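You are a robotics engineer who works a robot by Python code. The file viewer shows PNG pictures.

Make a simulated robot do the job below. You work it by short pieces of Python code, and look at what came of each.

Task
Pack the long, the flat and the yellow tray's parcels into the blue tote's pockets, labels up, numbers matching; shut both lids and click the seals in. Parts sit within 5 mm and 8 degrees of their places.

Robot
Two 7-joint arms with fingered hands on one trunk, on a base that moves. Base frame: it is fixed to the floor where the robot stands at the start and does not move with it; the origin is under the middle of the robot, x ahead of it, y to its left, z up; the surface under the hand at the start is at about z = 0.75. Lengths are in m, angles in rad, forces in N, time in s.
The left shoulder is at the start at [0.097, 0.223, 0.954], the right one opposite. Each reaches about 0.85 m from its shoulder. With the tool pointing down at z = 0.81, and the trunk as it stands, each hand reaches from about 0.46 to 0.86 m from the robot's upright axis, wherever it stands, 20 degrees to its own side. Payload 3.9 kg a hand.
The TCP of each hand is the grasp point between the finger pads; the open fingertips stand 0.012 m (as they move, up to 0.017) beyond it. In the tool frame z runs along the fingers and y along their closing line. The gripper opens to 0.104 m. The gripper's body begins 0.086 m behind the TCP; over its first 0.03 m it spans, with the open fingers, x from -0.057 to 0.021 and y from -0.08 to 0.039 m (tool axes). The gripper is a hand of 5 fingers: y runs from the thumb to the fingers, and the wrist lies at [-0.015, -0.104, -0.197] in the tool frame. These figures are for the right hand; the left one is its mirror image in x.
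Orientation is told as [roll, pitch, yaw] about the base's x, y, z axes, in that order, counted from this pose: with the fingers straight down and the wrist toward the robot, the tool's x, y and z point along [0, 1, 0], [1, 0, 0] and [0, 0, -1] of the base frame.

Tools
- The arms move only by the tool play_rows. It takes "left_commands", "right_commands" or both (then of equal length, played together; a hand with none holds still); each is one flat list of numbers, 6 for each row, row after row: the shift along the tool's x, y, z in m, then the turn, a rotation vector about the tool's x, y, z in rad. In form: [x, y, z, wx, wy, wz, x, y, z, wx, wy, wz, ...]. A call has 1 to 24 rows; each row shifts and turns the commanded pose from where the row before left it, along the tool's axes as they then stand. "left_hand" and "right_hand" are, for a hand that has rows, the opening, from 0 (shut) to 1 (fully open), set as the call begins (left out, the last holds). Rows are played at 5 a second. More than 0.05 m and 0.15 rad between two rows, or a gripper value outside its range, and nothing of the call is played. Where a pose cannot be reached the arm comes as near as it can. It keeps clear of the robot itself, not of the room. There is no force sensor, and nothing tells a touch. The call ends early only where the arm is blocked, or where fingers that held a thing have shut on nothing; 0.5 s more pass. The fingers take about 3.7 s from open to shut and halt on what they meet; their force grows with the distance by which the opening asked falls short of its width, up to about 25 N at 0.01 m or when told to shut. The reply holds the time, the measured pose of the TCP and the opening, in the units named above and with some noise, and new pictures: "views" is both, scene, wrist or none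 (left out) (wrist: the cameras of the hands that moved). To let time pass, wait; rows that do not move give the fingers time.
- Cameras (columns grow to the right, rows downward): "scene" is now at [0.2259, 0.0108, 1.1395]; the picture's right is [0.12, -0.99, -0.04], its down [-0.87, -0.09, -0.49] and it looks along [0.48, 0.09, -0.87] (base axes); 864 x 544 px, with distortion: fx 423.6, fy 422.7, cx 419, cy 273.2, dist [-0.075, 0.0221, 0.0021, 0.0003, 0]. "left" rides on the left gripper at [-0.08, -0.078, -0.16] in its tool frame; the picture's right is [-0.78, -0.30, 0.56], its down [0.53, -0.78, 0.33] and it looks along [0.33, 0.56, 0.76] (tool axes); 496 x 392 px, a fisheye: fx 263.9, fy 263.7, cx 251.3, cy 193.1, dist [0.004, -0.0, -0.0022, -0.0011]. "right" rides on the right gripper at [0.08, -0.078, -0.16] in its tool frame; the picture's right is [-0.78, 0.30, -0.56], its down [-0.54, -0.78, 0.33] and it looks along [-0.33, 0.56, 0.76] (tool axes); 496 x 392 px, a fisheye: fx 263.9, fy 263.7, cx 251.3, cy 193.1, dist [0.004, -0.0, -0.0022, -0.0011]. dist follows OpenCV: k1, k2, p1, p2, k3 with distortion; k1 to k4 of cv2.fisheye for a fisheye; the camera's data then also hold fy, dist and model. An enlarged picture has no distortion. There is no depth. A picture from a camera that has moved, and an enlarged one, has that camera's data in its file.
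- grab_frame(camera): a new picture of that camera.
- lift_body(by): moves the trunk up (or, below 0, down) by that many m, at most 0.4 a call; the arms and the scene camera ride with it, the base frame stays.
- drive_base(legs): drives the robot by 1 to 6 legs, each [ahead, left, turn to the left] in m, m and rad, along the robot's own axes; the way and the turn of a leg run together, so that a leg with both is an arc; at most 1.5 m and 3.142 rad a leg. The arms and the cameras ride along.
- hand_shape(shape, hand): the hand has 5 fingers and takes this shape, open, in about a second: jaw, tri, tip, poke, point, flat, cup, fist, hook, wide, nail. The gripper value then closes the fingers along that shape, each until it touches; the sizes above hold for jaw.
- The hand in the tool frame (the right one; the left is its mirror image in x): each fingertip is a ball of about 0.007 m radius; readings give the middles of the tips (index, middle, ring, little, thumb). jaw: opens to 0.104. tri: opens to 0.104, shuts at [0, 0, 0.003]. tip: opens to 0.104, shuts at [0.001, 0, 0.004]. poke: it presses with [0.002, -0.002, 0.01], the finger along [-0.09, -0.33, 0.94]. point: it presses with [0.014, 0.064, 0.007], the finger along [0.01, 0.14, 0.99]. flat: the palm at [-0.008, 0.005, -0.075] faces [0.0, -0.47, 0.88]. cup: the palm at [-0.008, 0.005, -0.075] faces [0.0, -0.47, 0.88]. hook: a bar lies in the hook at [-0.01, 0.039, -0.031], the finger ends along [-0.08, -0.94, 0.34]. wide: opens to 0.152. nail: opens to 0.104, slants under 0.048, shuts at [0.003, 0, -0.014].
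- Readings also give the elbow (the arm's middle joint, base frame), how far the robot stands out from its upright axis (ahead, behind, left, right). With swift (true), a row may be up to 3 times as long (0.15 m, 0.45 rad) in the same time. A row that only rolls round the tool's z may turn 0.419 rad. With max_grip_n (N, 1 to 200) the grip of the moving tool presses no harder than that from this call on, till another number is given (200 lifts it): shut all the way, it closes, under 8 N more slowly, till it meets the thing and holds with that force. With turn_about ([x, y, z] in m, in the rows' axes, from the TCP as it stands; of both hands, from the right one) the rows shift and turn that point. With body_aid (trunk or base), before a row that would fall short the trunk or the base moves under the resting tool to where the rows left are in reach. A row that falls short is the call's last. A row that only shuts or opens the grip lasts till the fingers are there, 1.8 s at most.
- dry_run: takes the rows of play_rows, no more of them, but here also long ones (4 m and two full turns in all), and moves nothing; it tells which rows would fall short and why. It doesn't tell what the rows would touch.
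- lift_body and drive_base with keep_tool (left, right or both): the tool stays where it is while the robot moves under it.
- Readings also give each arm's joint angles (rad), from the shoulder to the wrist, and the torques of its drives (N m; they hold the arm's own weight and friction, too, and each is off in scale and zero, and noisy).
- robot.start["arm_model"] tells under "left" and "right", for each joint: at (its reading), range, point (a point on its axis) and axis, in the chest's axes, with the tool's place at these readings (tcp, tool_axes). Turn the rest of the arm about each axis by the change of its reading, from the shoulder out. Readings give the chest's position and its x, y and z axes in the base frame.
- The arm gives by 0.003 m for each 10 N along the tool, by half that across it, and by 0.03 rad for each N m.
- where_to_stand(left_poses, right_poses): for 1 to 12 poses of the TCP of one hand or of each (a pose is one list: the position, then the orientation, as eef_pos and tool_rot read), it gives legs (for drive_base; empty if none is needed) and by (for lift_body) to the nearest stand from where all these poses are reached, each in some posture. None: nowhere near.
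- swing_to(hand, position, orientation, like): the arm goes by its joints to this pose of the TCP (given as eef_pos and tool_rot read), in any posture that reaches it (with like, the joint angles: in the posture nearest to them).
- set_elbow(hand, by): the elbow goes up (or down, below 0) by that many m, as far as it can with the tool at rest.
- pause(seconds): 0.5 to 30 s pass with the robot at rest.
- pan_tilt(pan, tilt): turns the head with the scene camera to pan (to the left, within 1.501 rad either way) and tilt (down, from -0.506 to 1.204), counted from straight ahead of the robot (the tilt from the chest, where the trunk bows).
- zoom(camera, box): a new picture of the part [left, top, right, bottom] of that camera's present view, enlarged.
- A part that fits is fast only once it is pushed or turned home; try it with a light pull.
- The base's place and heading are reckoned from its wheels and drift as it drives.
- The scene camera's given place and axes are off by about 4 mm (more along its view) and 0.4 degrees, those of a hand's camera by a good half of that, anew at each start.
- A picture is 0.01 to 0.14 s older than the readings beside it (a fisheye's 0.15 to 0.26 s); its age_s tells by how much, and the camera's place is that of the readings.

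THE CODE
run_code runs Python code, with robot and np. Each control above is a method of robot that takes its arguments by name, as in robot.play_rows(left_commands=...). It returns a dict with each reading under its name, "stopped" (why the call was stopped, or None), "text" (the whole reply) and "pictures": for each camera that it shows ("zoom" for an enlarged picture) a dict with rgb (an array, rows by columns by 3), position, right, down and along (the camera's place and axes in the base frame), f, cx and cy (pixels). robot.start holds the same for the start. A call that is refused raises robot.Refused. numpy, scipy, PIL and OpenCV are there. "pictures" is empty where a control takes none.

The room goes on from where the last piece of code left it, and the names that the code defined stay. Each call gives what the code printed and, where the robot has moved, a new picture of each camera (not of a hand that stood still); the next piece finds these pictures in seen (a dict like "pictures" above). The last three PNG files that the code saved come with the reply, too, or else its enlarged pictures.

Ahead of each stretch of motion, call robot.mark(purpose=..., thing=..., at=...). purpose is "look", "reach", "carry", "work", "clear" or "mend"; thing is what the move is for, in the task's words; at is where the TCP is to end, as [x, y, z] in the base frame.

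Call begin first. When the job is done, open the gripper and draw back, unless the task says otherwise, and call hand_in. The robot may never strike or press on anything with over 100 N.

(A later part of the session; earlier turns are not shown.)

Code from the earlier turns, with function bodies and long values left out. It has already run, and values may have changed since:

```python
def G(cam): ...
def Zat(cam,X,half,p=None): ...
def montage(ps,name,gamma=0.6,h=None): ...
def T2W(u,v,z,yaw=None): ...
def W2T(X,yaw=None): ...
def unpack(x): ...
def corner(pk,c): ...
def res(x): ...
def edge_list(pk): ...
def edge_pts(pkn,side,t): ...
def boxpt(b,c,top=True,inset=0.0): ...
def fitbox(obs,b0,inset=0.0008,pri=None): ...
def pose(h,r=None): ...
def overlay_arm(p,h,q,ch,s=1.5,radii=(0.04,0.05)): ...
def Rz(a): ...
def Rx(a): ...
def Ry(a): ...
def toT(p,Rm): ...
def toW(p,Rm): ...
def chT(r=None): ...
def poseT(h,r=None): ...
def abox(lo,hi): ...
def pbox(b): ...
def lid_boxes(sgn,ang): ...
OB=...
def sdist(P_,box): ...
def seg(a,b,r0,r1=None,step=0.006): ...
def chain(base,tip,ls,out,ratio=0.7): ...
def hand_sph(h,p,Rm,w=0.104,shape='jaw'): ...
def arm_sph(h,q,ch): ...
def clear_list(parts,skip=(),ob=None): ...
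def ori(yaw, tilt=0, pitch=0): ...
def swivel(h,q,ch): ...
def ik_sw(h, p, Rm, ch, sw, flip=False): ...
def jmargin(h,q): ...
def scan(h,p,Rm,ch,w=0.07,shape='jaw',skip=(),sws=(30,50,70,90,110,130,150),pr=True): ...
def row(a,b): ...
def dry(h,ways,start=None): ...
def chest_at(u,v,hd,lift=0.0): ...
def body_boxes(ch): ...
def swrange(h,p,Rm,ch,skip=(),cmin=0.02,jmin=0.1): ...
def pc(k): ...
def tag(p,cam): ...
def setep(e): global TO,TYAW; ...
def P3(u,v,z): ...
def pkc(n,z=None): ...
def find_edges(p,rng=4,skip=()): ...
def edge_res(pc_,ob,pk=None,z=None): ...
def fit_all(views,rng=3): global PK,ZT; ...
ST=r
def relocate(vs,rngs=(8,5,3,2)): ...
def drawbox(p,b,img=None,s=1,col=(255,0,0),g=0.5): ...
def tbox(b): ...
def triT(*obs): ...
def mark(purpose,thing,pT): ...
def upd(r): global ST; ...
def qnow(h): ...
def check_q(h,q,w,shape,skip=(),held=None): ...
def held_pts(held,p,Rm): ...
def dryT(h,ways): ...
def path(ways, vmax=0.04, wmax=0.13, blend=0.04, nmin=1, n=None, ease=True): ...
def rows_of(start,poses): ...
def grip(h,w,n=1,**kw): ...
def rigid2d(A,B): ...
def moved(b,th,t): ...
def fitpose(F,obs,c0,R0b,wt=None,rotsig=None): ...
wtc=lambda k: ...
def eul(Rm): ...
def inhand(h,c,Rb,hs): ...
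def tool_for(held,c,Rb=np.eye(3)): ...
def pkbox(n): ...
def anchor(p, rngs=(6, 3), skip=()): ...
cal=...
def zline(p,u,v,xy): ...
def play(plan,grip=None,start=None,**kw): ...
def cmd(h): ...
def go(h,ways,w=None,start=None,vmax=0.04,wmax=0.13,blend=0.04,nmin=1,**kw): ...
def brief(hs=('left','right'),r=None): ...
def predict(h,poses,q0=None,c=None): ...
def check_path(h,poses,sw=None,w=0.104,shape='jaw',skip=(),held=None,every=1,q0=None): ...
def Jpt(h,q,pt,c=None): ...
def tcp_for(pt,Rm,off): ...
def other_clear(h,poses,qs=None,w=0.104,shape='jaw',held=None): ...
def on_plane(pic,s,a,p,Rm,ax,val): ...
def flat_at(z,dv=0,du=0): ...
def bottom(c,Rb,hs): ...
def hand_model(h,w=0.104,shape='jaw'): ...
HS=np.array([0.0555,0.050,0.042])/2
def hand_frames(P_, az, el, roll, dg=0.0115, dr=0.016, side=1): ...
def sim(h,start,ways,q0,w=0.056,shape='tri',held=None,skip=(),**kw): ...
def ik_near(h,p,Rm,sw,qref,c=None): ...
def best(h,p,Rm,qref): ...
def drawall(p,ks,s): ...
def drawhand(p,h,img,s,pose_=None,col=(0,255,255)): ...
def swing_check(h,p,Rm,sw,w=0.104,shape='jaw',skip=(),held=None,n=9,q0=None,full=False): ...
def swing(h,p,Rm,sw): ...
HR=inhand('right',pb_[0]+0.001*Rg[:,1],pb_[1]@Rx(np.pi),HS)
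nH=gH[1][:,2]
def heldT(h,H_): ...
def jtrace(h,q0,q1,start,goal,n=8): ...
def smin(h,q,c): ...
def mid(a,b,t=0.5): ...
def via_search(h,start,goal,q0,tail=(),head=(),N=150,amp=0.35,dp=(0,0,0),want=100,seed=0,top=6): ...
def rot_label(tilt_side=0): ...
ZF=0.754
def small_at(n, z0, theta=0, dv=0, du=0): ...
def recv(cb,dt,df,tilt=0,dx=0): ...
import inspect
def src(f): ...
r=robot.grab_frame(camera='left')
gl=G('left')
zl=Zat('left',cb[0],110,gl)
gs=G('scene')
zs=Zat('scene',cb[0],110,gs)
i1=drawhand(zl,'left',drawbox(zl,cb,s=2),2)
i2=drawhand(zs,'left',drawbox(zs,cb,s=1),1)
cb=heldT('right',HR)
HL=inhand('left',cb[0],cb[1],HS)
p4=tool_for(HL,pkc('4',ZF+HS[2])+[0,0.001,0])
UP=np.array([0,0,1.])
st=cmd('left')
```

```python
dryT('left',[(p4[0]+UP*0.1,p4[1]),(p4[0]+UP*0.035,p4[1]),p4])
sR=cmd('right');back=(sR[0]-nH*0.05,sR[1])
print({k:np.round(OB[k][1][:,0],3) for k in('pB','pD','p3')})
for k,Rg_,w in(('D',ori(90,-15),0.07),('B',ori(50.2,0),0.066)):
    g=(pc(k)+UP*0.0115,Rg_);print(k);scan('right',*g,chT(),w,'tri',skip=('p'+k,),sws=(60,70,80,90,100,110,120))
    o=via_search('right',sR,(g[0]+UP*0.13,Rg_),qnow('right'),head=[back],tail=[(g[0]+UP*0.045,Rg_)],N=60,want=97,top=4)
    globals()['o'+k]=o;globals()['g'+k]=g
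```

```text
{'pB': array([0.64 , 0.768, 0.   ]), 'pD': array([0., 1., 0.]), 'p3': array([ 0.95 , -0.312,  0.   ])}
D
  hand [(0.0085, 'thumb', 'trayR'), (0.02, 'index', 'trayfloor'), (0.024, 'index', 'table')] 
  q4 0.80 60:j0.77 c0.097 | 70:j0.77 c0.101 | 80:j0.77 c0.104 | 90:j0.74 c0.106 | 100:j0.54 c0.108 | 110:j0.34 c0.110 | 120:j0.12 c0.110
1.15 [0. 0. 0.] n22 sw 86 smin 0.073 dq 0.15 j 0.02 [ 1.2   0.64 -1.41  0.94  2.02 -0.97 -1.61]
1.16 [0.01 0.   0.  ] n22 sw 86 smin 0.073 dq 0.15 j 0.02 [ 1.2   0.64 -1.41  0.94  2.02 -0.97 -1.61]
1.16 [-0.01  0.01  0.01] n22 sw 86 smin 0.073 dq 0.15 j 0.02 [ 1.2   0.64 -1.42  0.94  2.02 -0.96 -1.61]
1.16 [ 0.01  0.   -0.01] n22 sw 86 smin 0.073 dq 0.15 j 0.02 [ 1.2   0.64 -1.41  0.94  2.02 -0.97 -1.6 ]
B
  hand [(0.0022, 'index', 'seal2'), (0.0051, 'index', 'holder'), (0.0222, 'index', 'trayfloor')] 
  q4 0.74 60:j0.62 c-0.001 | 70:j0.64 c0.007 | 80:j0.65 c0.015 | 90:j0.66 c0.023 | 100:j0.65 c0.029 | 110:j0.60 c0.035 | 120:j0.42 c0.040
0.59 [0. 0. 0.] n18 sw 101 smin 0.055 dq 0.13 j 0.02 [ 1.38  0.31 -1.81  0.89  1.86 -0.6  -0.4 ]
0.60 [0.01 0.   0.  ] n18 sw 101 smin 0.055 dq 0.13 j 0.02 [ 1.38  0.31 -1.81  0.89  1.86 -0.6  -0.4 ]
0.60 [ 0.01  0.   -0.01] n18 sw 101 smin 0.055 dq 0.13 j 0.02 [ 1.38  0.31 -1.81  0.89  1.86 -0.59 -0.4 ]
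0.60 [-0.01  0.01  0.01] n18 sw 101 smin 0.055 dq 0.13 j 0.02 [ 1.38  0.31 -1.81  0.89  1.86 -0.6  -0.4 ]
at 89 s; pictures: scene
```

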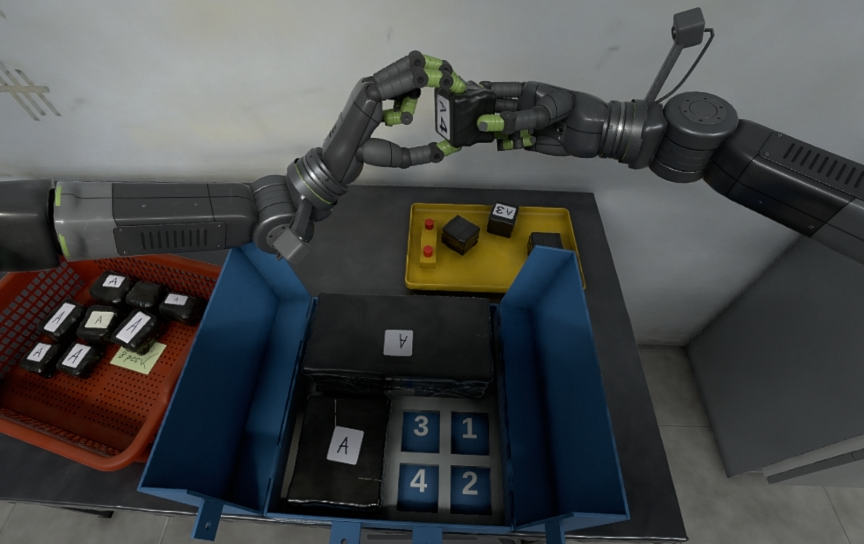

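```python
print(dryT('left',[(p4[0]+UP*0.1,p4[1]),(p4[0]+UP*0.035,p4[1]),p4]))
def both_clear(pL,pR,wL,wR,hL=None,hR=None,sL='tri',sR_='tri'):
    n=max(len(pL),len(pR));pL=list(pL)+[pL[-1]]*(n-len(pL));pR=list(pR)+[pR[-1]]*(n-len(pR));c=chT();out=[]
    for a,b,qa,qb in zip(pL,pR,predict('left',pL),predict('right',pR)):
        A=np.vstack(list(hand_sph('left',*a,wL,sL).values())+list(arm_sph('left',qa,c).values())+([held_pts(hL,*a)] if hL is not None else []))
        B=np.vstack(list(hand_sph('right',*b,wR,sR_).values())+list(arm_sph('right',qb,c).values())+([held_pts(hR,*b)] if hR is not None else []))
        out.append(round(float((np.linalg.norm(A[:,None,:3]-B[None,:,:3],axis=2)-A[:,None,3]-B[None,:,3]).min()),3))
    return out
plR=path([sR,(sR[0]-nH*0.07,sR[1]),(gB[0]+UP*0.13,gB[1]),(gB[0]+UP*0.05,gB[1])],blend=0.04)
plL=[st]*3+path([st,(p4[0]+UP*0.1,p4[1]),(p4[0]+UP*0.035,p4[1])],blend=0.06)
print(len(plL),len(plR),both_clear(plL,plR,0.05,0.068,HL))
check_path('right',plR,None,0.068,'tri',every=2);check_path('left',plL,None,0.05,'tri',held=HL,every=2)
print([round(jmargin('right',q),2) for q in predict('right',plR)])
print(dryT('right',plR))
```

```text
every row is in reach
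left fingertips at the last pose, as now bent (base frame): [[0.307, 0.077, 0.784], [0.324, 0.074, 0.781], [0.357, 0.105, 0.844], [0.369, 0.103, 0.847], [0.326, 0.137, 0.785]]
19 19 [0.005, 0.032, 0.053, 0.06, 0.07, 0.078, 0.094, 0.118, 0.146, 0.177, 0.209, 0.241, 0.248, 0.248, 0.252, 0.258, 0.254, 0.255, 0.255]
0 [ 0.19  -0.095  1.148] sw 85 j0.01 (0.1293, 'palm', 'Rlid_far') (0.1485, 'fore', 'Rlid_far')  body 0.294
2 [ 0.219 -0.142  1.128] sw 85 j0.05 (0.1388, 'little', 'Rlid_far') (0.1722, 'fore', 'Rlid_far')  body 0.315
4 [ 0.238 -0.135  1.096] sw 86 j0.20 (0.1358, 'little', 'Rlid_far') (0.1782, 'fore', 'Rlid_far')  body 0.313
6 [ 0.257 -0.129  1.065] sw 87 j0.34 (0.1145, 'thumb', 'Rlid_far') (0.1821, 'fore', 'Rlid_far')  body 0.305
8 [ 0.275 -0.122  1.033] sw 88 j0.47 (0.1022, 'thumb', 'Rlid_far') (0.1804, 'fore', 'Rlid_far')  body 0.297
10 [ 0.294 -0.115  1.002] sw 91 j0.61 (0.1041, 'thumb', 'Rlid_far') (0.1736, 'fore', 'Rlid_far')  body 0.290
12 [ 0.312 -0.109  0.97 ] sw 94 j0.75 (0.115, 'thumb', 'Rlid_far') (0.1629, 'fore', 'Rlid_far')  body 0.282
14 [ 0.331 -0.102  0.939] sw 98 j0.82 (0.1274, 'middle', 'wall') (0.148, 'fore', 'Rlid_far')  body 0.275
16 [ 0.344 -0.097  0.879] sw 102 j0.75 (0.0729, 'middle', 'pB') (0.1022, 'fore', 'Rlid_far')  body 0.266
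18 [ 0.344 -0.097  0.837] sw 101 j0.72 (0.032, 'middle', 'pB') (0.0685, 'fore', 'Rlid_far')  body 0.259
0 [ 0.175 -0.057  1.15 ] sw 103 j0.65 (0.0628, 'neck', 'Llid_far') (0.0524, 'fore', 'Llid_far') (0.1848, 'held', 'Rlid_far') body 0.225
2 [ 0.175 -0.057  1.15 ] sw 103 j0.65 (0.0628, 'neck', 'Llid_far') (0.0524, 'fore', 'Llid_far') (0.1848, 'held', 'Rlid_far') body 0.225
4 [ 0.147 -0.055  1.124] sw 106 j0.57 (0.0695, 'neck', 'Llid_far') (0.0592, 'fore', 'Llid_far') (0.1626, 'held', 'Rlid_far') body 0.205
6 [ 0.103 -0.052  1.084] sw 110 j0.45 (0.0867, 'neck', 'Llid_top') (0.0762, 'fore', 'Llid_top') (0.1467, 'held', 'Rlid_far') body 0.176
8 [ 0.059 -0.049  1.044] sw 114 j0.33 (0.0964, 'neck', 'Llid_top') (0.086, 'fore', 'Llid_top') (0.1417, 'held', 'Rlid_far') body 0.147
10 [ 0.016 -0.046  1.004] sw 119 j0.22 (0.1105, 'neck', 'Llid_top') (0.1003, 'fore', 'Llid_top') (0.1027, 'held', 'plong') body 0.117
12 [-0.028 -0.042  0.964] sw 122 j0.17 (0.0963, 'thumb', 'plong') (0.1171, 'fore', 'Llid_top') (0.0671, 'held', 'plong') body 0.086
14 [-0.072 -0.039  0.924] sw 122 j0.17 (0.0964, 'middle', 'plong') (0.1355, 'fore', 'Llid_top') (0.0679, 'held', 'plong') body 0.054
16 [-0.108 -0.037  0.864] sw 117 j0.20 (0.0583, 'index', 'wN') (0.1241, 'fore', 'Llid_near') (0.0307, 'held', 'wN') body 0.027
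18 [-0.111 -0.036  0.823] sw 114 j0.25 (0.0258, 'thumb', 'pflat') (0.0933, 'fore', 'Llid_top') (0.021, 'held', 'insert') body 0.024
[0.01, 0.0, 0.05, 0.13, 0.2, 0.27, 0.34, 0.41, 0.47, 0.54, 0.61, 0.68, 0.75, 0.83, 0.82, 0.77, 0.75, 0.73, 0.72]
every row is in reach
right fingertips at the last pose, as now bent (base frame): [[0.781, 0.001, 0.834], [0.792, -0.012, 0.834], [0.774, -0.049, 0.904], [0.781, -0.059, 0.909], [0.735, -0.05, 0.835]]
at 89 s; pictures: scene
```

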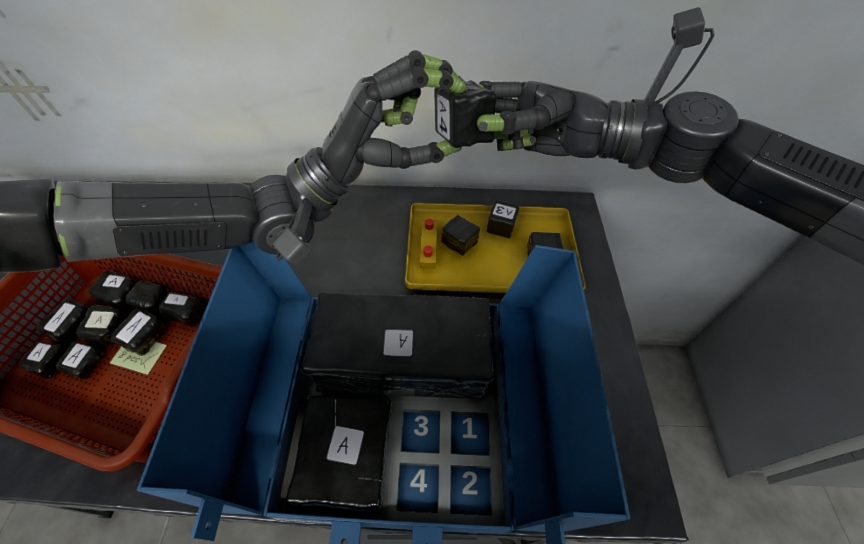

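```python
mark('clear','parcel 4',sR[0]-nH*0.07)
grip('right',0.068)
brief(['left','right'])
cb=heldT('left',HL)
gl=G('left');zl=Zat('left',cb[0],90,gl);gs=G('scene');zs=Zat('scene',cb[0],70,gs);zr=Zat('right',cb[0],90)
montage([drawbox(zl,cb,s=2),drawbox(zs,cb,s=1)[:,160:704],drawbox(zr,cb,s=2)],'a.png',gamma=1,h=640)
```

```text
left T [ 0.1755 -0.0592  1.1508] rpy [-81.7 -74.4   4.4] w 0.0463 tri sw 102 q [ 1.485  0.672 -1.909  1.768  1.333  0.962  0.398] 
   tips [[-0.0086, 0.031, 0.0045], [0.0093, 0.0308, 0.0039], [0.0252, -0.0038, -0.0664], [0.0362, -0.0056, -0.0701], [-0.0002, -0.0306, 0.0025]] tq [13.54, 0.61, 9.21, 0.67, 0.2, 1.33, -0.04]
right T [ 0.1842 -0.0817  1.1489] rpy [95.4 15.1 23.6] w 0.0704 tri sw 85 q [ 1.328  0.953 -1.407  1.775  2.836 -0.482  0.386] 
   tips [[0.0081, 0.041, 0.0035], [-0.0092, 0.0407, 0.0043], [-0.0243, -0.007, -0.055], [-0.0366, -0.0082, -0.0625], [0.0004, -0.0436, 0.0028]] tq [13.32, 1.88, 7.38, 1.01, 0.4, 0.15, -0.03]
t 91.2 chestT [-0.312  -0.0519  1.2052]
at 91 s; pictures: scene, right, a.png
```

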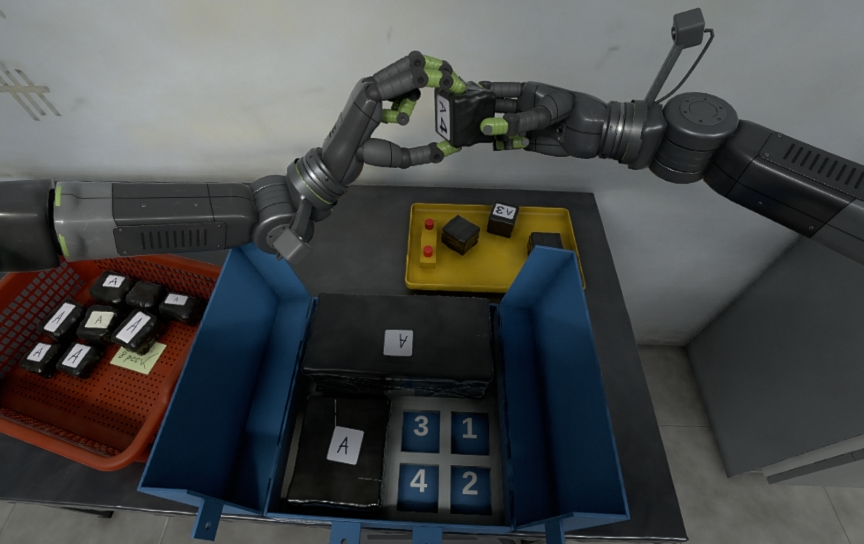

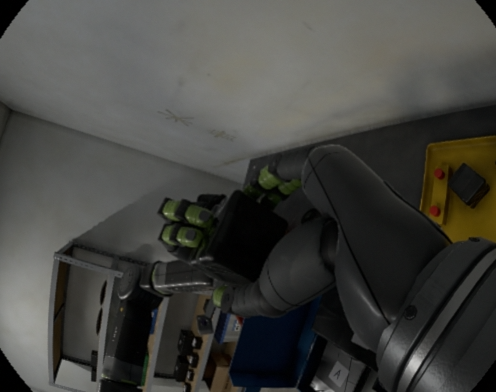

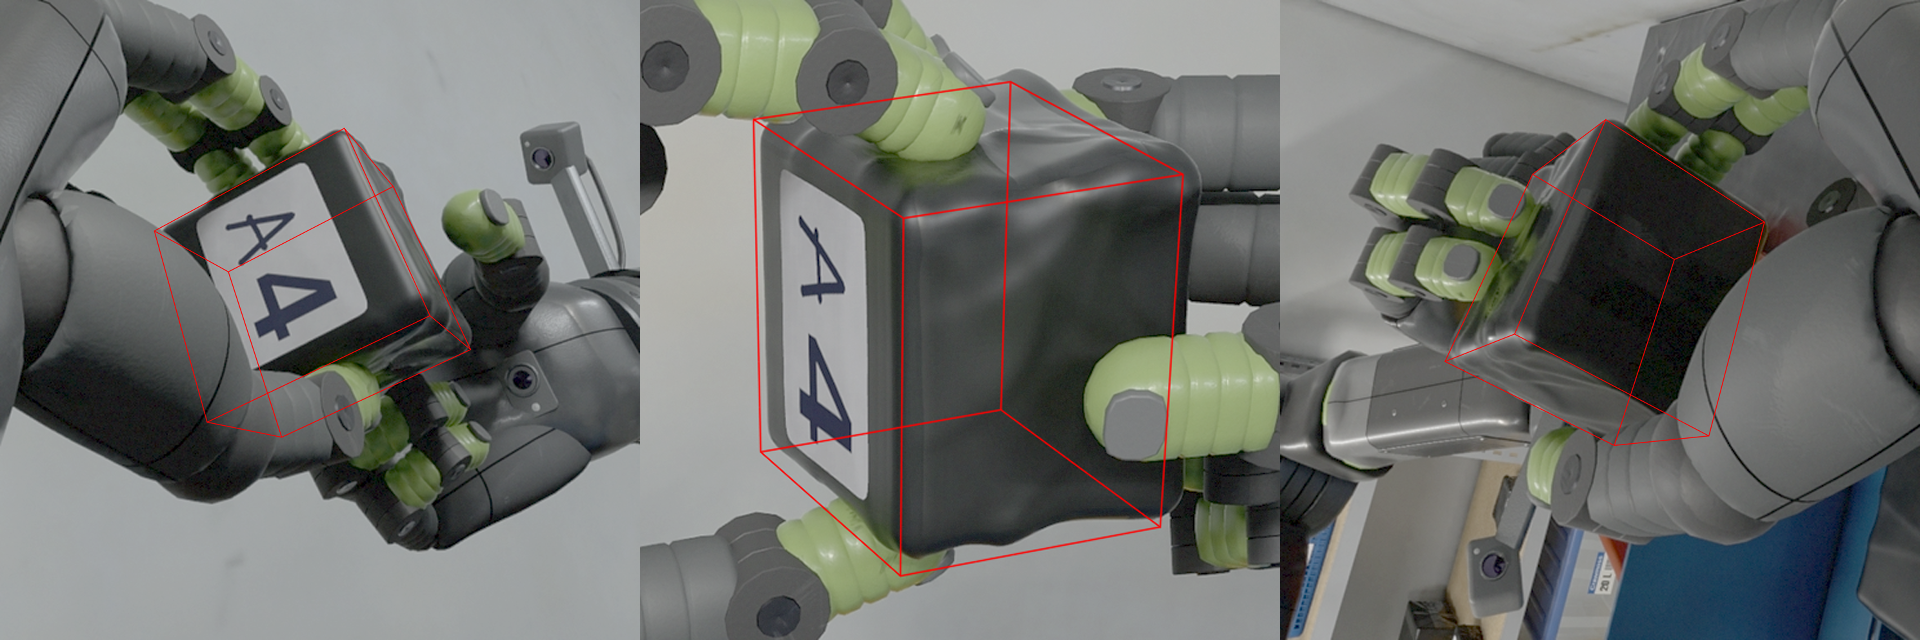

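```python
HL=(np.array([HL[0][0],0.0001,HL[0][2]]),HL[1],HL[2])
p4=tool_for(HL,pkc('4',ZF+HS[2])+[0,0.001,0])
plL=[st]*3+path([st,(p4[0]+UP*0.1,p4[1]),(p4[0]+UP*0.024,p4[1])],blend=0.06)
mark('carry','parcel 4',p4[0])
play({'left':plL,'right':plR})
brief(['left','right'])
cb=heldT('left',HL)
gl=G('left');zl=Zat('left',cb[0],110,gl);gs=G('scene');zs=Zat('scene',cb[0],110,gs)
i1=drawbox(zl,cb,s=2);i2=drawbox(zs,cb,s=2)
for n in '1234':
    i1=drawbox(zl,pkbox(n),i1,s=2,col=(0,255,0));i2=drawbox(zs,pkbox(n),i2,s=2,col=(0,255,0))
montage([i1,i2],'a.png',gamma=1,h=760)
```

```text
left err mm [-1.1  0.1 -2.3] deg [ 0.   -0.08 -0.08]
right err mm [1.8 2.  0.4] deg [-0.04 -0.04 -0.11]
["left joints allow a turn about the tool's z of: [0.175, -1.396]", "right joints allow a turn about the tool's z of: [1.92, -0.349]"]
left T [-0.1124 -0.0352  0.8095] rpy [-10.    1.8 -90.3] w 0.0458 tri sw 113 q [ 1.531  0.403 -2.32   2.218  0.771 -0.4    0.62 ] 
   tips [[-0.0086, 0.031, 0.0045], [0.0093, 0.0308, 0.0039], [0.0252, -0.0038, -0.0664], [0.0362, -0.0056, -0.0701], [-0.0002, -0.0306, 0.0025]] tq [10.95, 0.94, 6.31, 3.27, -0.01, 0.92, -0.01]
right T [ 0.3458 -0.0952  0.8374] rpy [-0.1  0.  50.1] w 0.0704 tri sw 84 q [ 1.265  0.328 -1.501  0.911  1.555 -0.731 -0.346] 
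   tips [[0.0081, 0.041, 0.0035], [-0.0092, 0.0407, 0.0043], [-0.0243, -0.007, -0.055], [-0.0366, -0.0082, -0.0625], [0.0004, -0.0436, 0.0028]] tq [18.69, 0.16, 5.92, 1.54, 0.15, 0.8, -0.01]
t 95.6 chestT [-0.3118 -0.0516  1.2056]
at 96 s; pictures: scene, right, left, a.png
```

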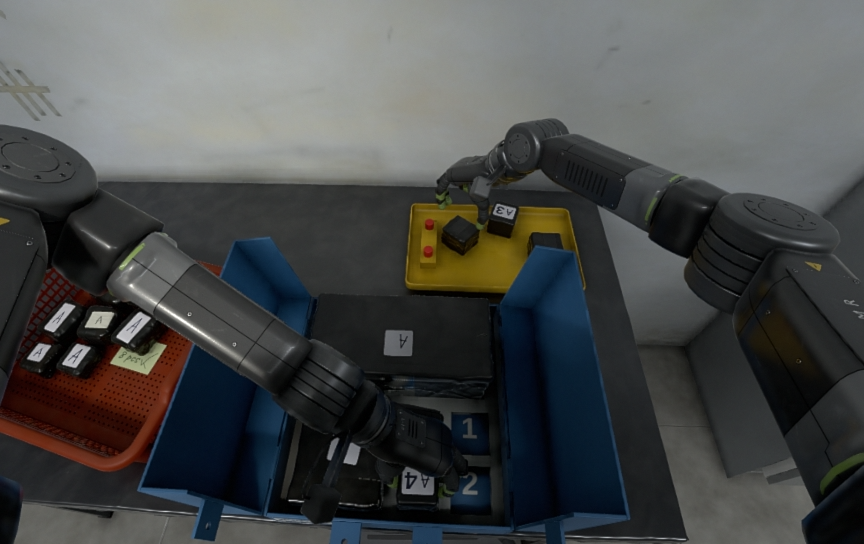

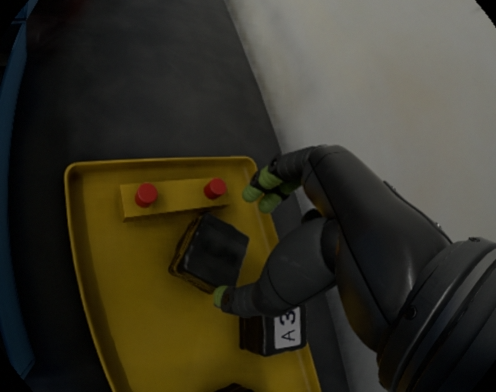

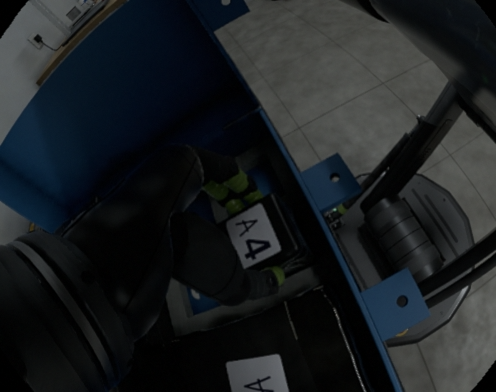

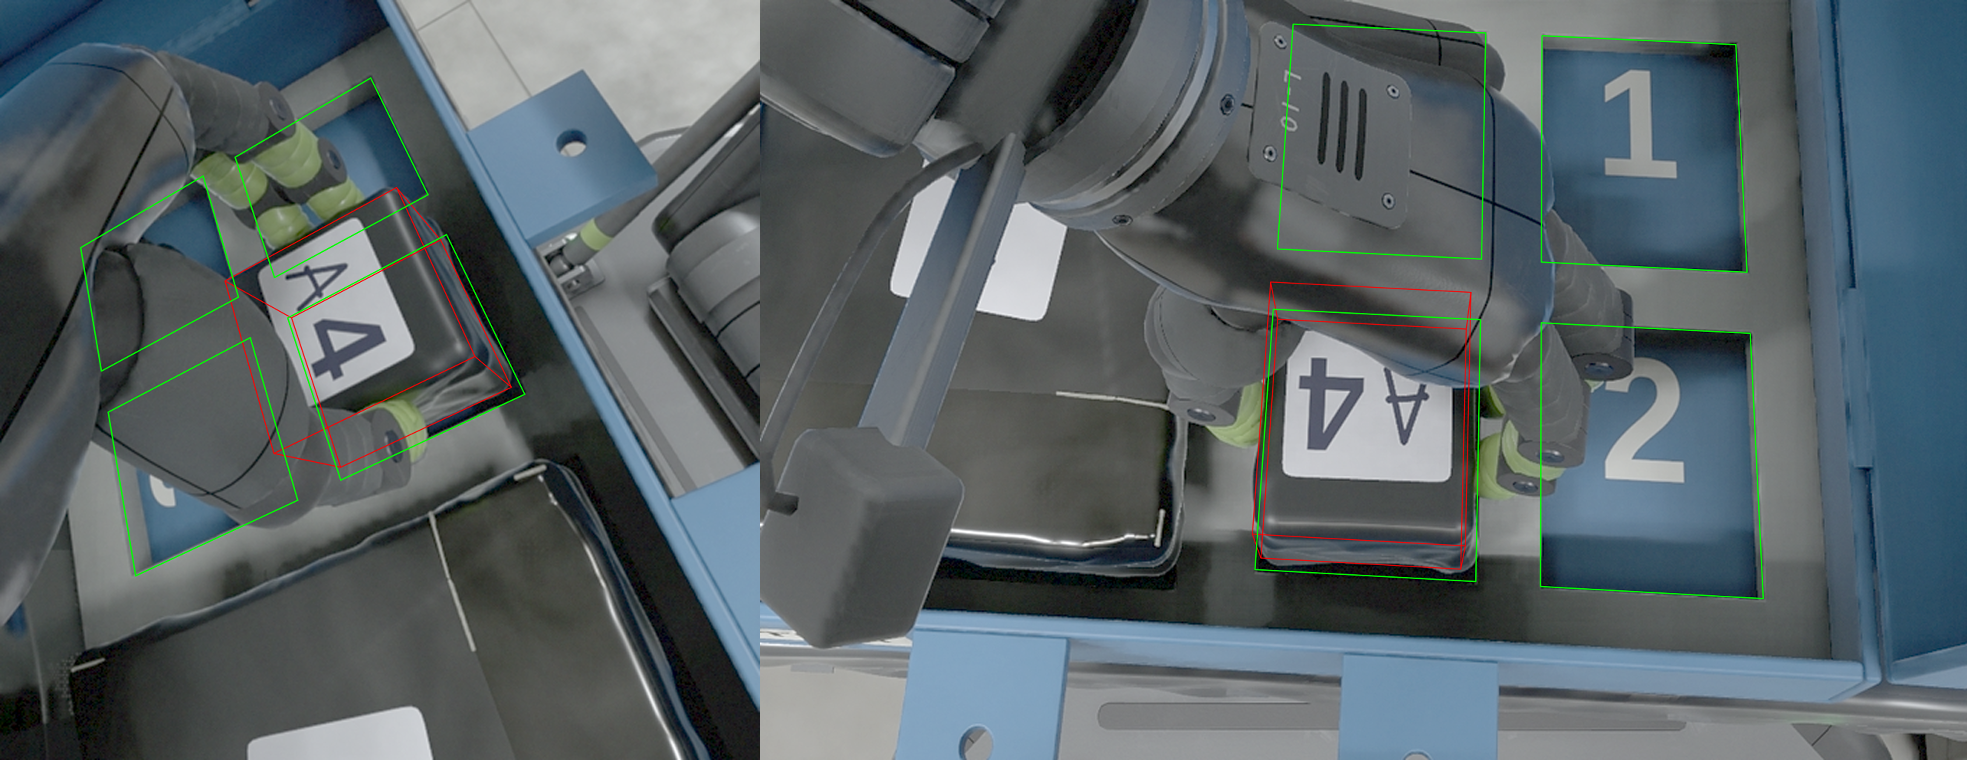

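```python
tq0=np.array(ST['left_joint torques'])
go('left',[(p4[0]+[0.0008,0.0004,0.0018],p4[1])],vmax=0.012)
brief(['left'])
def force(h,tq0,pt=(0,0,0.01)):
    J=Jpt(h,qnow(h),pt);return np.round(np.linalg.lstsq(J,np.array(ST[h+'_joint torques'])-tq0,rcond=None)[0],1)
print(force('left',tq0))
cb=heldT('left',HL);print(np.round(bottom(*cb),4))
def look2(h,cb,pk='1234',half=110):
    zl=Zat(h,cb[0],half);zs=Zat('scene',cb[0],half)
    i1=drawbox(zl,cb,s=2);i2=drawbox(zs,cb,s=2)
    for n in pk:
        i1=drawbox(zl,pkbox(n),i1,s=2,col=(0,255,0));i2=drawbox(zs,pkbox(n),i2,s=2,col=(0,255,0))
    montage([i1,i2],'a.png',gamma=1,h=760);return zl,zs
zl,zs=look2('left',cb,'12')
```

```text
left err mm [0.3 0.7 1.3] deg [-0.23 -0.03 -0.08]
["left joints allow a turn about the tool's z of: [0.175, -2.443]"]
left T [-0.1102 -0.0343  0.7909] rpy [-10.    1.5 -90.3] w 0.0458 tri sw 113 q [ 1.478  0.403 -2.328  2.169  0.742 -0.384  0.602] 
   tips [[-0.0086, 0.031, 0.0045], [0.0093, 0.0308, 0.0039], [0.0252, -0.0038, -0.0664], [0.0362, -0.0056, -0.0701], [-0.0002, -0.0306, 0.0025]] tq [10.16, 0.81, 3.42, 1.59, 0.12, 0.33, -0.11]
t 96.6 chestT [-0.3119 -0.0514  1.2057]
[-0.2  1.1 -7.7]
[[-0.0812 -0.0091  0.7571]
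 [-0.0813 -0.0591  0.7573]
 [-0.1367 -0.0091  0.757 ]
 [-0.1368 -0.0591  0.7572]]
at 97 s; pictures: scene, left, a.png
```

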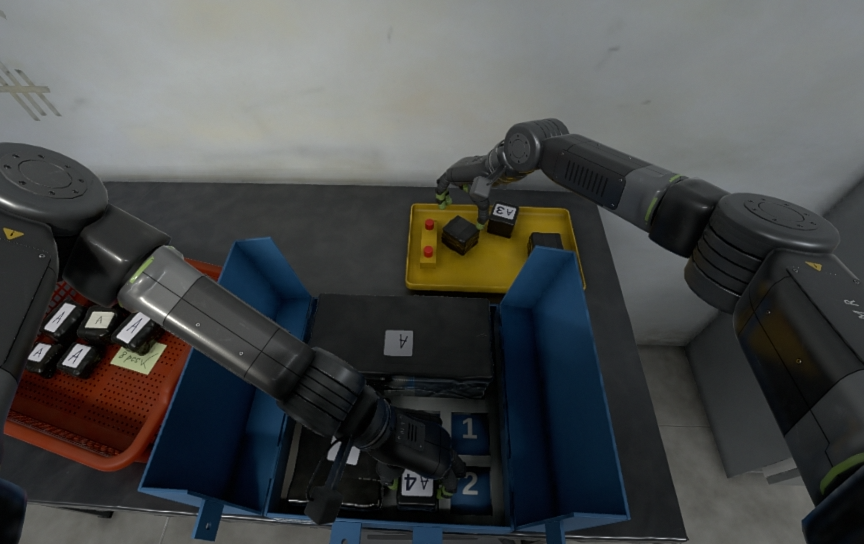

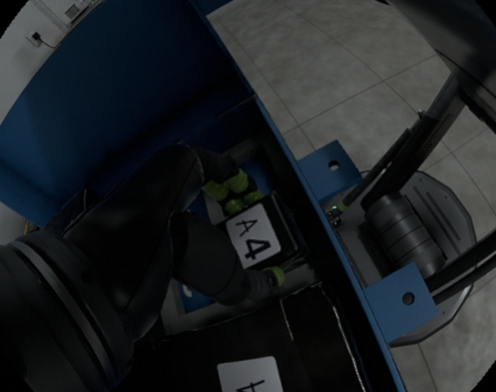

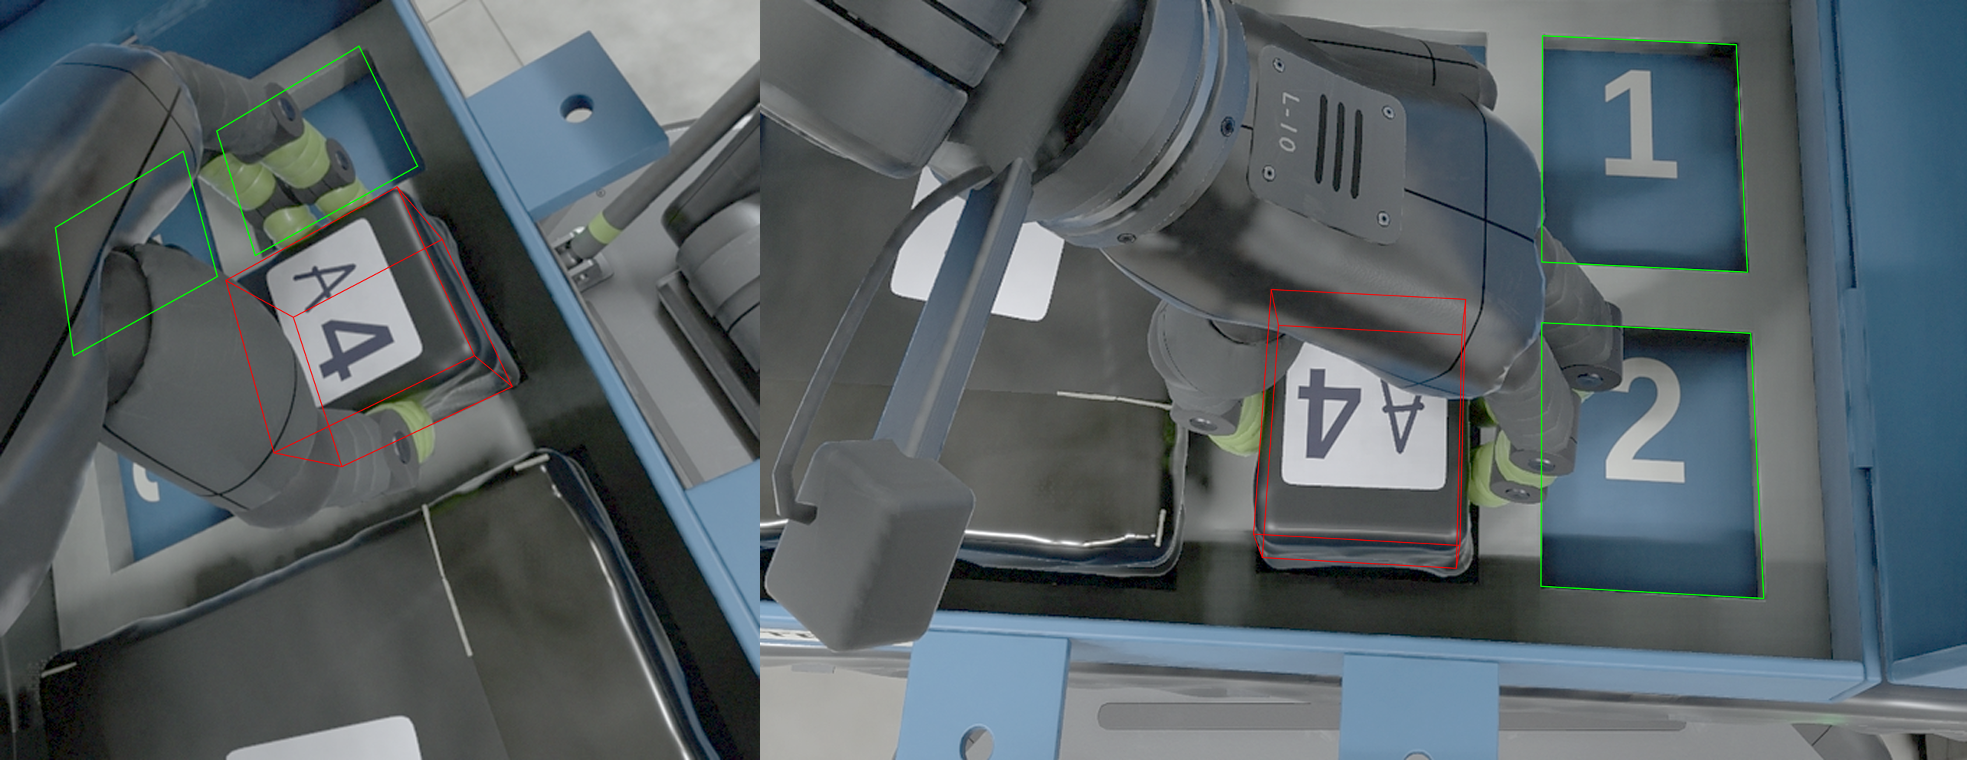

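```python
mark('clear','parcel 4',p4[0]+UP*0.1)
grip('left',0.054)
brief(['left']);print(force('left',tq0))
OB['p4']=(pkc('4',ZF+HS[2]+0.001)+[0,0.001,0],np.eye(3),HS)
zl,zs=look2('left',OB['p4'],'12')
zr=Zat('right',pc('B'),100);zs2=Zat('scene',pc('B'),70)
montage([drawall(zr,['pB','p3','seal1','seal2','holder'],2),drawall(zs2,['pB','p3','seal1','seal2','holder'],2)],'b.png',gamma=1,h=760)
```

```text
left T [-0.1104 -0.0351  0.7888] rpy [-10.    1.8 -90.4] w 0.0541 tri sw 113 q [ 1.473  0.401 -2.33   2.164  0.738 -0.386  0.6  ] 
   tips [[-0.0088, 0.0341, 0.0041], [0.0094, 0.0333, 0.0044], [0.0254, -0.0064, -0.0599], [0.0373, -0.0074, -0.065], [-0.001, -0.0356, 0.0035]] tq [11.1, 0.26, 5.69, 3.02, 0.07, 0.89, -0.06]
t 98.0 chestT [-0.3118 -0.0515  1.2056]
[-0.1 -0.4 -1.5]
at 98 s; pictures: scene, left, a.png, b.png
```

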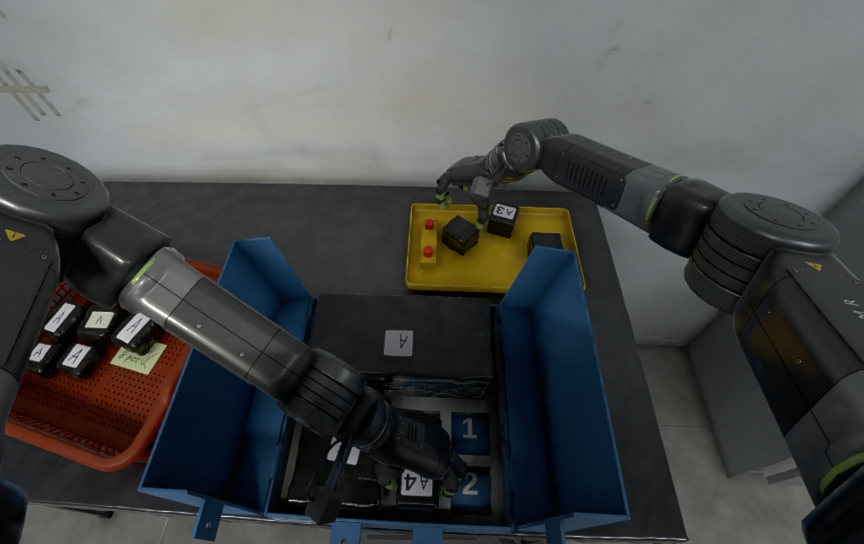

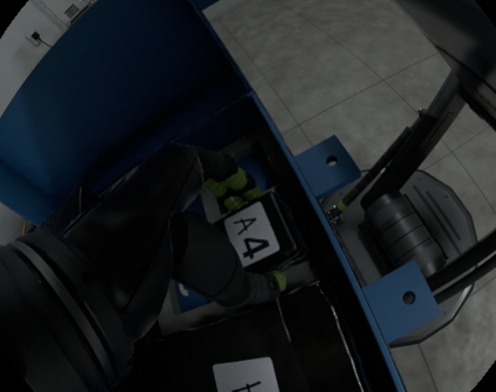

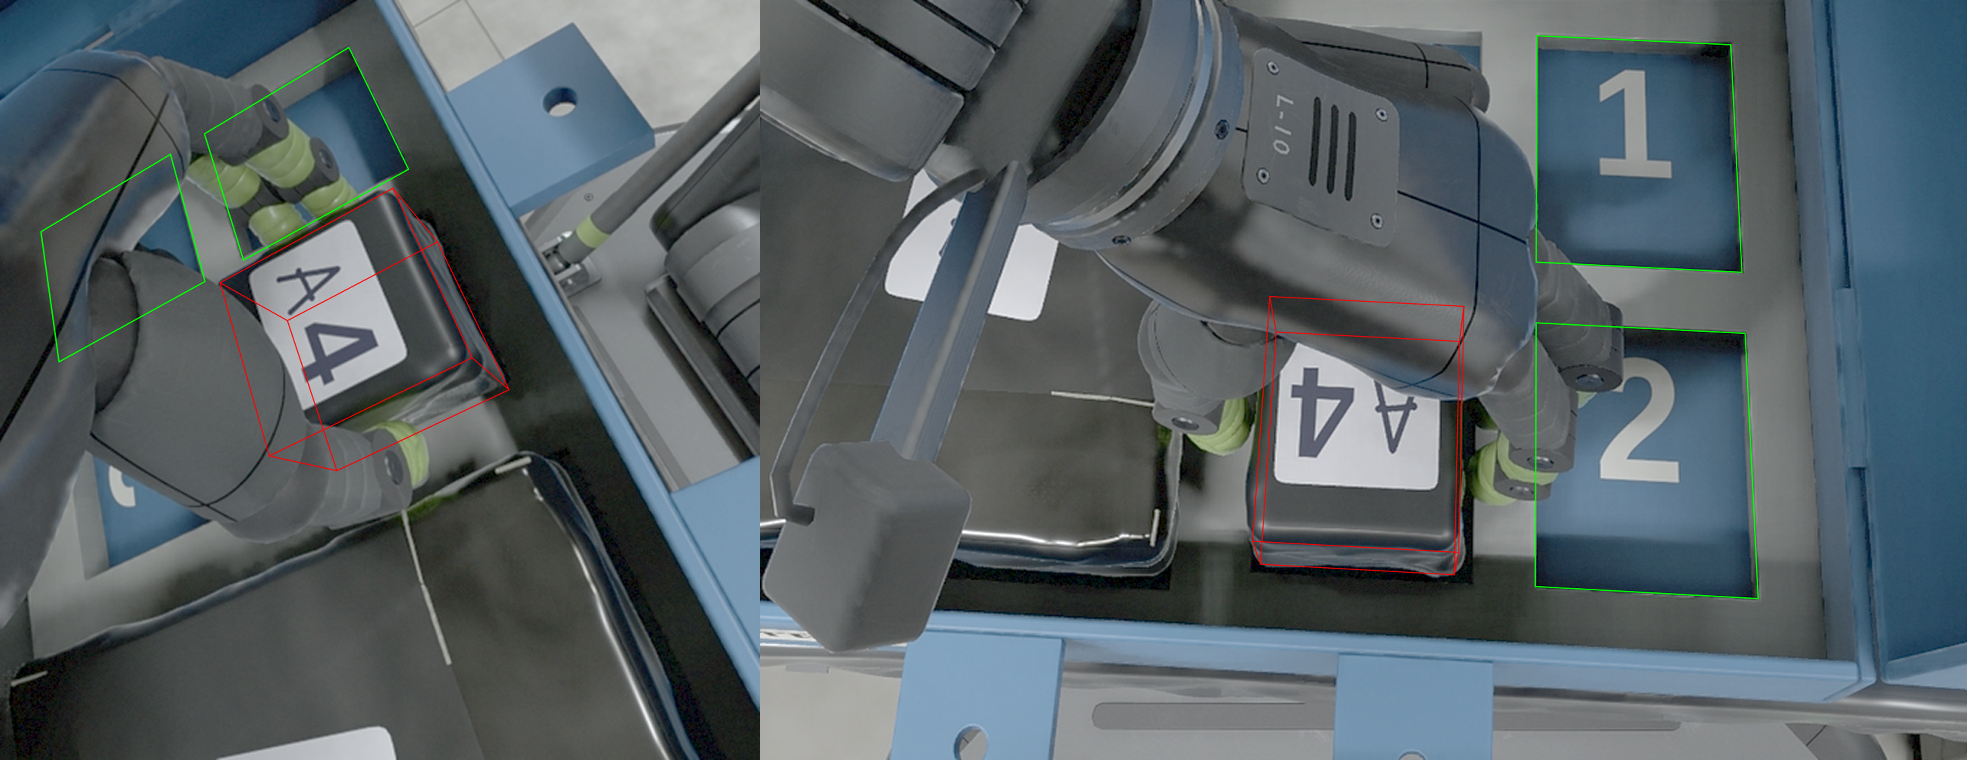

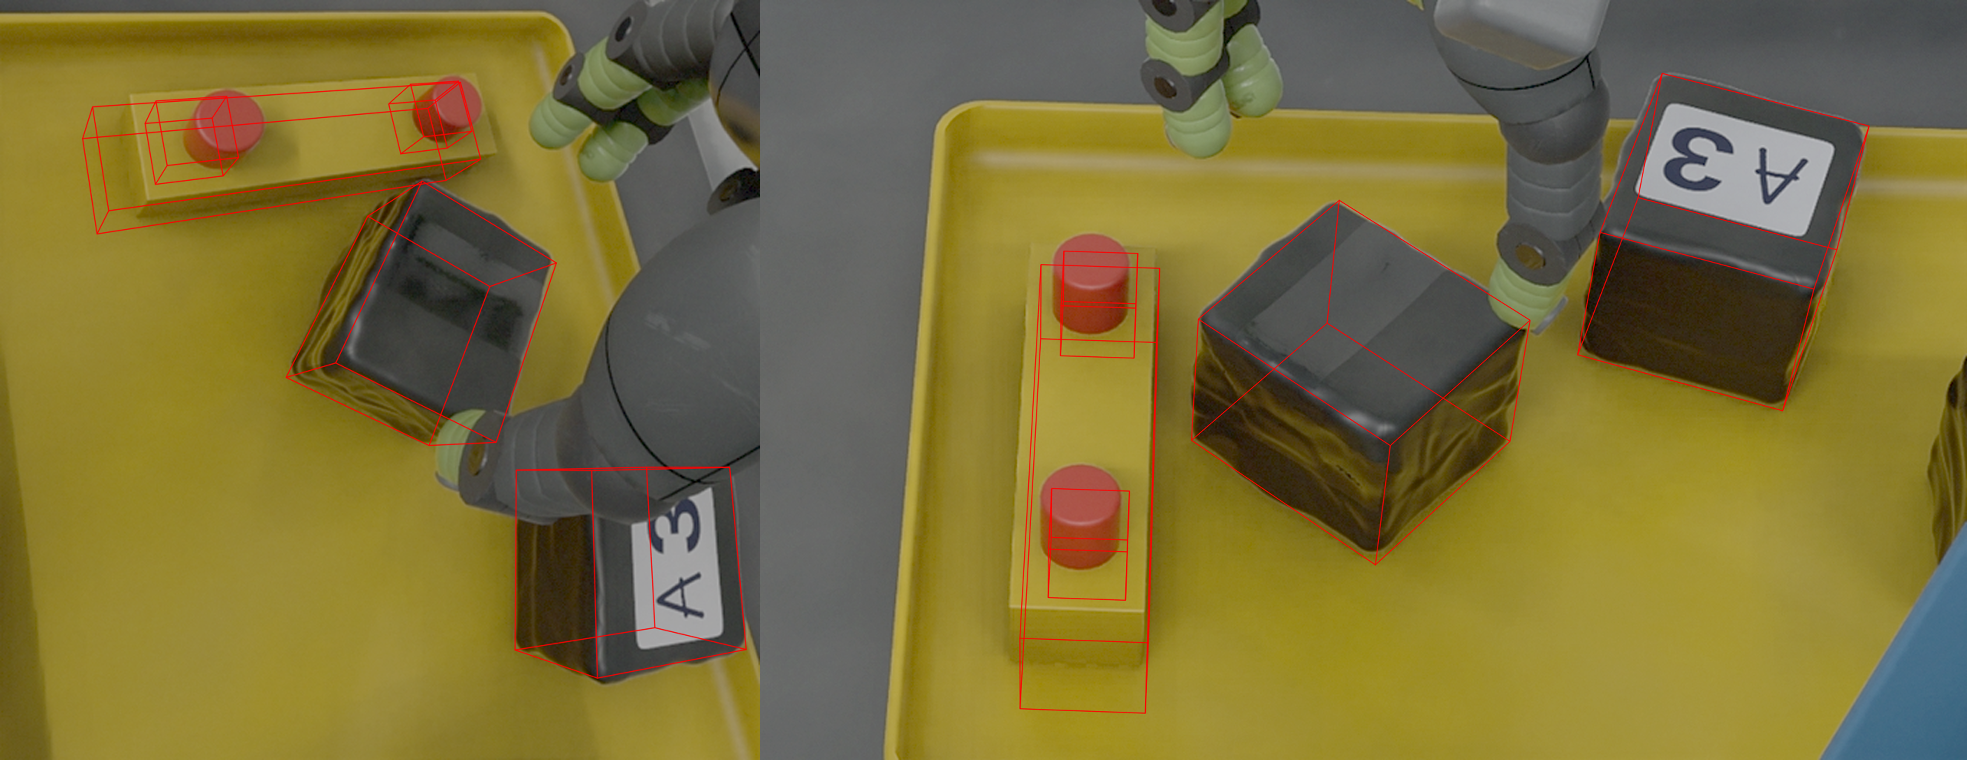

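```python
s1=760/zr['rgb'].shape[0];s2=760/zs2['rgb'].shape[0];print(zr['rgb'].shape,zs2['rgb'].shape)
P_={}
for k,a,b in [('s1',(229,119),(321,495)),('s2',(455,101),(331,260)),('nl',(130,95),(251,605)),('nr',(147,200),(384,609)),('fl',(476,74),(271,246)),('fr',(497,153),(394,249)),('Bn',(336,362),(440,321))]:
    P_[k]=triT((zr,s1,*a),(zs2,s2,*b));print(k,P_[k])
c_=cal(zs2)
for k,wpx in(('s1',80),('s2',75)):
    X=P_[k][0] if isinstance(P_[k],tuple) else P_[k];print('dia',wpx/s2/c_['f']*((X-c_['position'])@c_['along']))
ZSEAL=(zr,zs2)
```

```text
(496, 496, 3) (544, 864, 3)
s1 (array([ 0.2943, -0.035 ,  0.7915]), [0.00034723091895003105, 0.00034723091895005404])
s2 (array([ 0.3627, -0.0352,  0.7929]), [0.00017646850059237627, 0.00017646850059235535])
nl (array([ 0.2751, -0.0206,  0.776 ]), [0.00014349723016736154, 0.00014349723016734284])
nr (array([ 0.275 , -0.0499,  0.7763]), [7.146441133527862e-05, 7.146441133529027e-05])
fl (array([ 0.385 , -0.0202,  0.7742]), [0.00048347513119775717, 0.00048347513119792354])
fr (array([ 0.3855, -0.0495,  0.7737]), [0.0002673088121558046, 0.0002673088121558249])
Bn (array([ 0.2875, -0.0807,  0.8545]), [0.021838815978317487, 0.021838815978317463])
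dia 0.017517868552901262
dia 0.017236030340446122
at 98 s; pictures: none, as the robot has not moved
```

```python
SE={1:np.array([0.2945,-0.035,0.792]),2:np.array([0.3635,-0.0351,0.792])}
OB['holder']=abox((0.275,-0.05,0.75),(0.385,-0.020,0.775))
for k in (1,2):OB['seal%d'%k]=(SE[k]-UP*0.0085,np.eye(3),np.array([0.0087,0.0087,0.0085]))
def cyl_clear(parts,top,r=0.0087,h=0.017):
    out=[]
    for k,A in parts.items():
        dr=np.linalg.norm(A[:,:2]-top[:2],axis=1)-r;dz=np.abs(A[:,2]-(top[2]-h/2))-h/2
        d=np.hypot(np.maximum(dr,0),np.maximum(dz,0))+np.minimum(np.maximum(dr,dz),0)-A[:,3];out.append((round(float(d.min()),4),k))
    return min(out)
for dx in (0,-0.002,-0.004):
  for w in (0.066,0.0704):
    p_=gB[0]+gB[1][:,0]*dx;hs=hand_sph('right',p_,gB[1],w,'tri');print(dx,w,cyl_clear(hs,SE[2]),clear_list(hs,skip=('seal2',))[:3])
pl=path([cmd('right'),gB],vmax=0.02);check_path('right',pl,None,0.066,'tri',skip=('pB',))
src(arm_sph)
```

```text
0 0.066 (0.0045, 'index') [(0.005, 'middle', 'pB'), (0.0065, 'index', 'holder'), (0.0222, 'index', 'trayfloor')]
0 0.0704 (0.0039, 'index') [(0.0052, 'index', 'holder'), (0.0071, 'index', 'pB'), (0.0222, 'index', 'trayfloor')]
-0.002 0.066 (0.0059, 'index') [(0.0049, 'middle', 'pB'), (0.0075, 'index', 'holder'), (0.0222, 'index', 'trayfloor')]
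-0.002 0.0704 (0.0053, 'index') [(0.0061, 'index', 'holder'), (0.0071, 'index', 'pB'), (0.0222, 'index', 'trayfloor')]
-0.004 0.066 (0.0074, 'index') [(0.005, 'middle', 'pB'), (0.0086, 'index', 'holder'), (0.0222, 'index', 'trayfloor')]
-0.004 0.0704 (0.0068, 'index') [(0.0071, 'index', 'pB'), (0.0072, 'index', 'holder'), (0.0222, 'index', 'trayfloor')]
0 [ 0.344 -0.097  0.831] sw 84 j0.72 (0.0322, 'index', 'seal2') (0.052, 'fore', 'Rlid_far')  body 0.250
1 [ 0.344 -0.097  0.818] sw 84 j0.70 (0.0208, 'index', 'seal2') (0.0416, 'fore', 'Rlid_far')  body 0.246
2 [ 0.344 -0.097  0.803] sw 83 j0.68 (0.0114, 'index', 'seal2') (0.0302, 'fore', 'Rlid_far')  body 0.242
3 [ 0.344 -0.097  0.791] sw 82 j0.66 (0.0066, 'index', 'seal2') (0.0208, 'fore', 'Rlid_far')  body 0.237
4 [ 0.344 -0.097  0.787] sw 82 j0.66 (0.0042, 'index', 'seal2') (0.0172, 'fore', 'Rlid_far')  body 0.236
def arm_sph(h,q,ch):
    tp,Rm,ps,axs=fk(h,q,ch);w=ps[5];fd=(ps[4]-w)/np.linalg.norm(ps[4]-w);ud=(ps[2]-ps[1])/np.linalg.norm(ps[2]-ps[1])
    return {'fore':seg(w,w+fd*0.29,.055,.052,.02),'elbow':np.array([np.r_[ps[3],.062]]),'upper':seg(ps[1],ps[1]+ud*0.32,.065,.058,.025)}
at 98 s; pictures: none, as the robot has not moved
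```

```python
p,Rm=cmd('left')
mark('clear','parcel 4',p+[0.004,-0.002,0.09])
go('left',[(p+[0,-0.0005,0.03],Rm),(p+[0.004,-0.002,0.09],Rm)],blend=0.01)
gB2=(gB[0]-gB[1][:,0]*0.001-np.array([0.001,0.001,0]),gB[1])
mark('reach','the next small parcel on the yellow tray',gB2[0])
go('right',[gB2],w=0.066,vmax=0.02)
brief(['left','right'])
zr=Zat('right',pc('B'),100);zs2=Zat('scene',pc('B'),70)
montage([drawhand(zr,'right',drawall(zr,['pB','seal2'],2),2),drawhand(zs2,'right',drawall(zs2,['pB','p3','seal1','seal2','holder'],2),2)],'b.png',gamma=1,h=760)
```

```text
left err mm [-0.1  2.4 -1.2] deg [ 0.   -0.03 -0.13]
["left joints allow a turn about the tool's z of: [0.175, -0.698]"]
right err mm [-0.5  1.5  0.5] deg [-0.04 -0.04 -0.11]
["right joints allow a turn about the tool's z of: [0.0, -0.349]"]
left T [-0.1066 -0.0361  0.8782] rpy [-10.    1.8 -90.4] w 0.054 tri sw 120 q [ 1.782  0.386 -2.314  2.339  0.951 -0.353  0.644] 
   tips [[-0.0088, 0.0341, 0.0041], [0.0094, 0.0333, 0.0044], [0.0255, -0.0066, -0.0553], [0.0355, -0.0079, -0.0618], [-0.001, -0.0356, 0.0035]] tq [10.66, 0.41, 5.8, 1.63, 0.04, 0.87, -0.05]
right T [ 0.3433 -0.0974  0.7875] rpy [-0.1  0.  50.1] w 0.0677 tri sw 82 q [ 1.175  0.271 -1.459  0.773  1.58  -0.681 -0.48 ] 
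   tips [[0.0091, 0.04, 0.0037], [-0.0091, 0.0404, 0.003], [-0.0243, -0.007, -0.055], [-0.0373, -0.0083, -0.0615], [-0.0006, -0.0417, 0.0021]] tq [19.35, 0.36, 5.57, 2.06, 0.28, 0.7, 0.01]
t 101.8 chestT [-0.3118 -0.0515  1.2055]
at 102 s; pictures: scene, right, left, b.png
```

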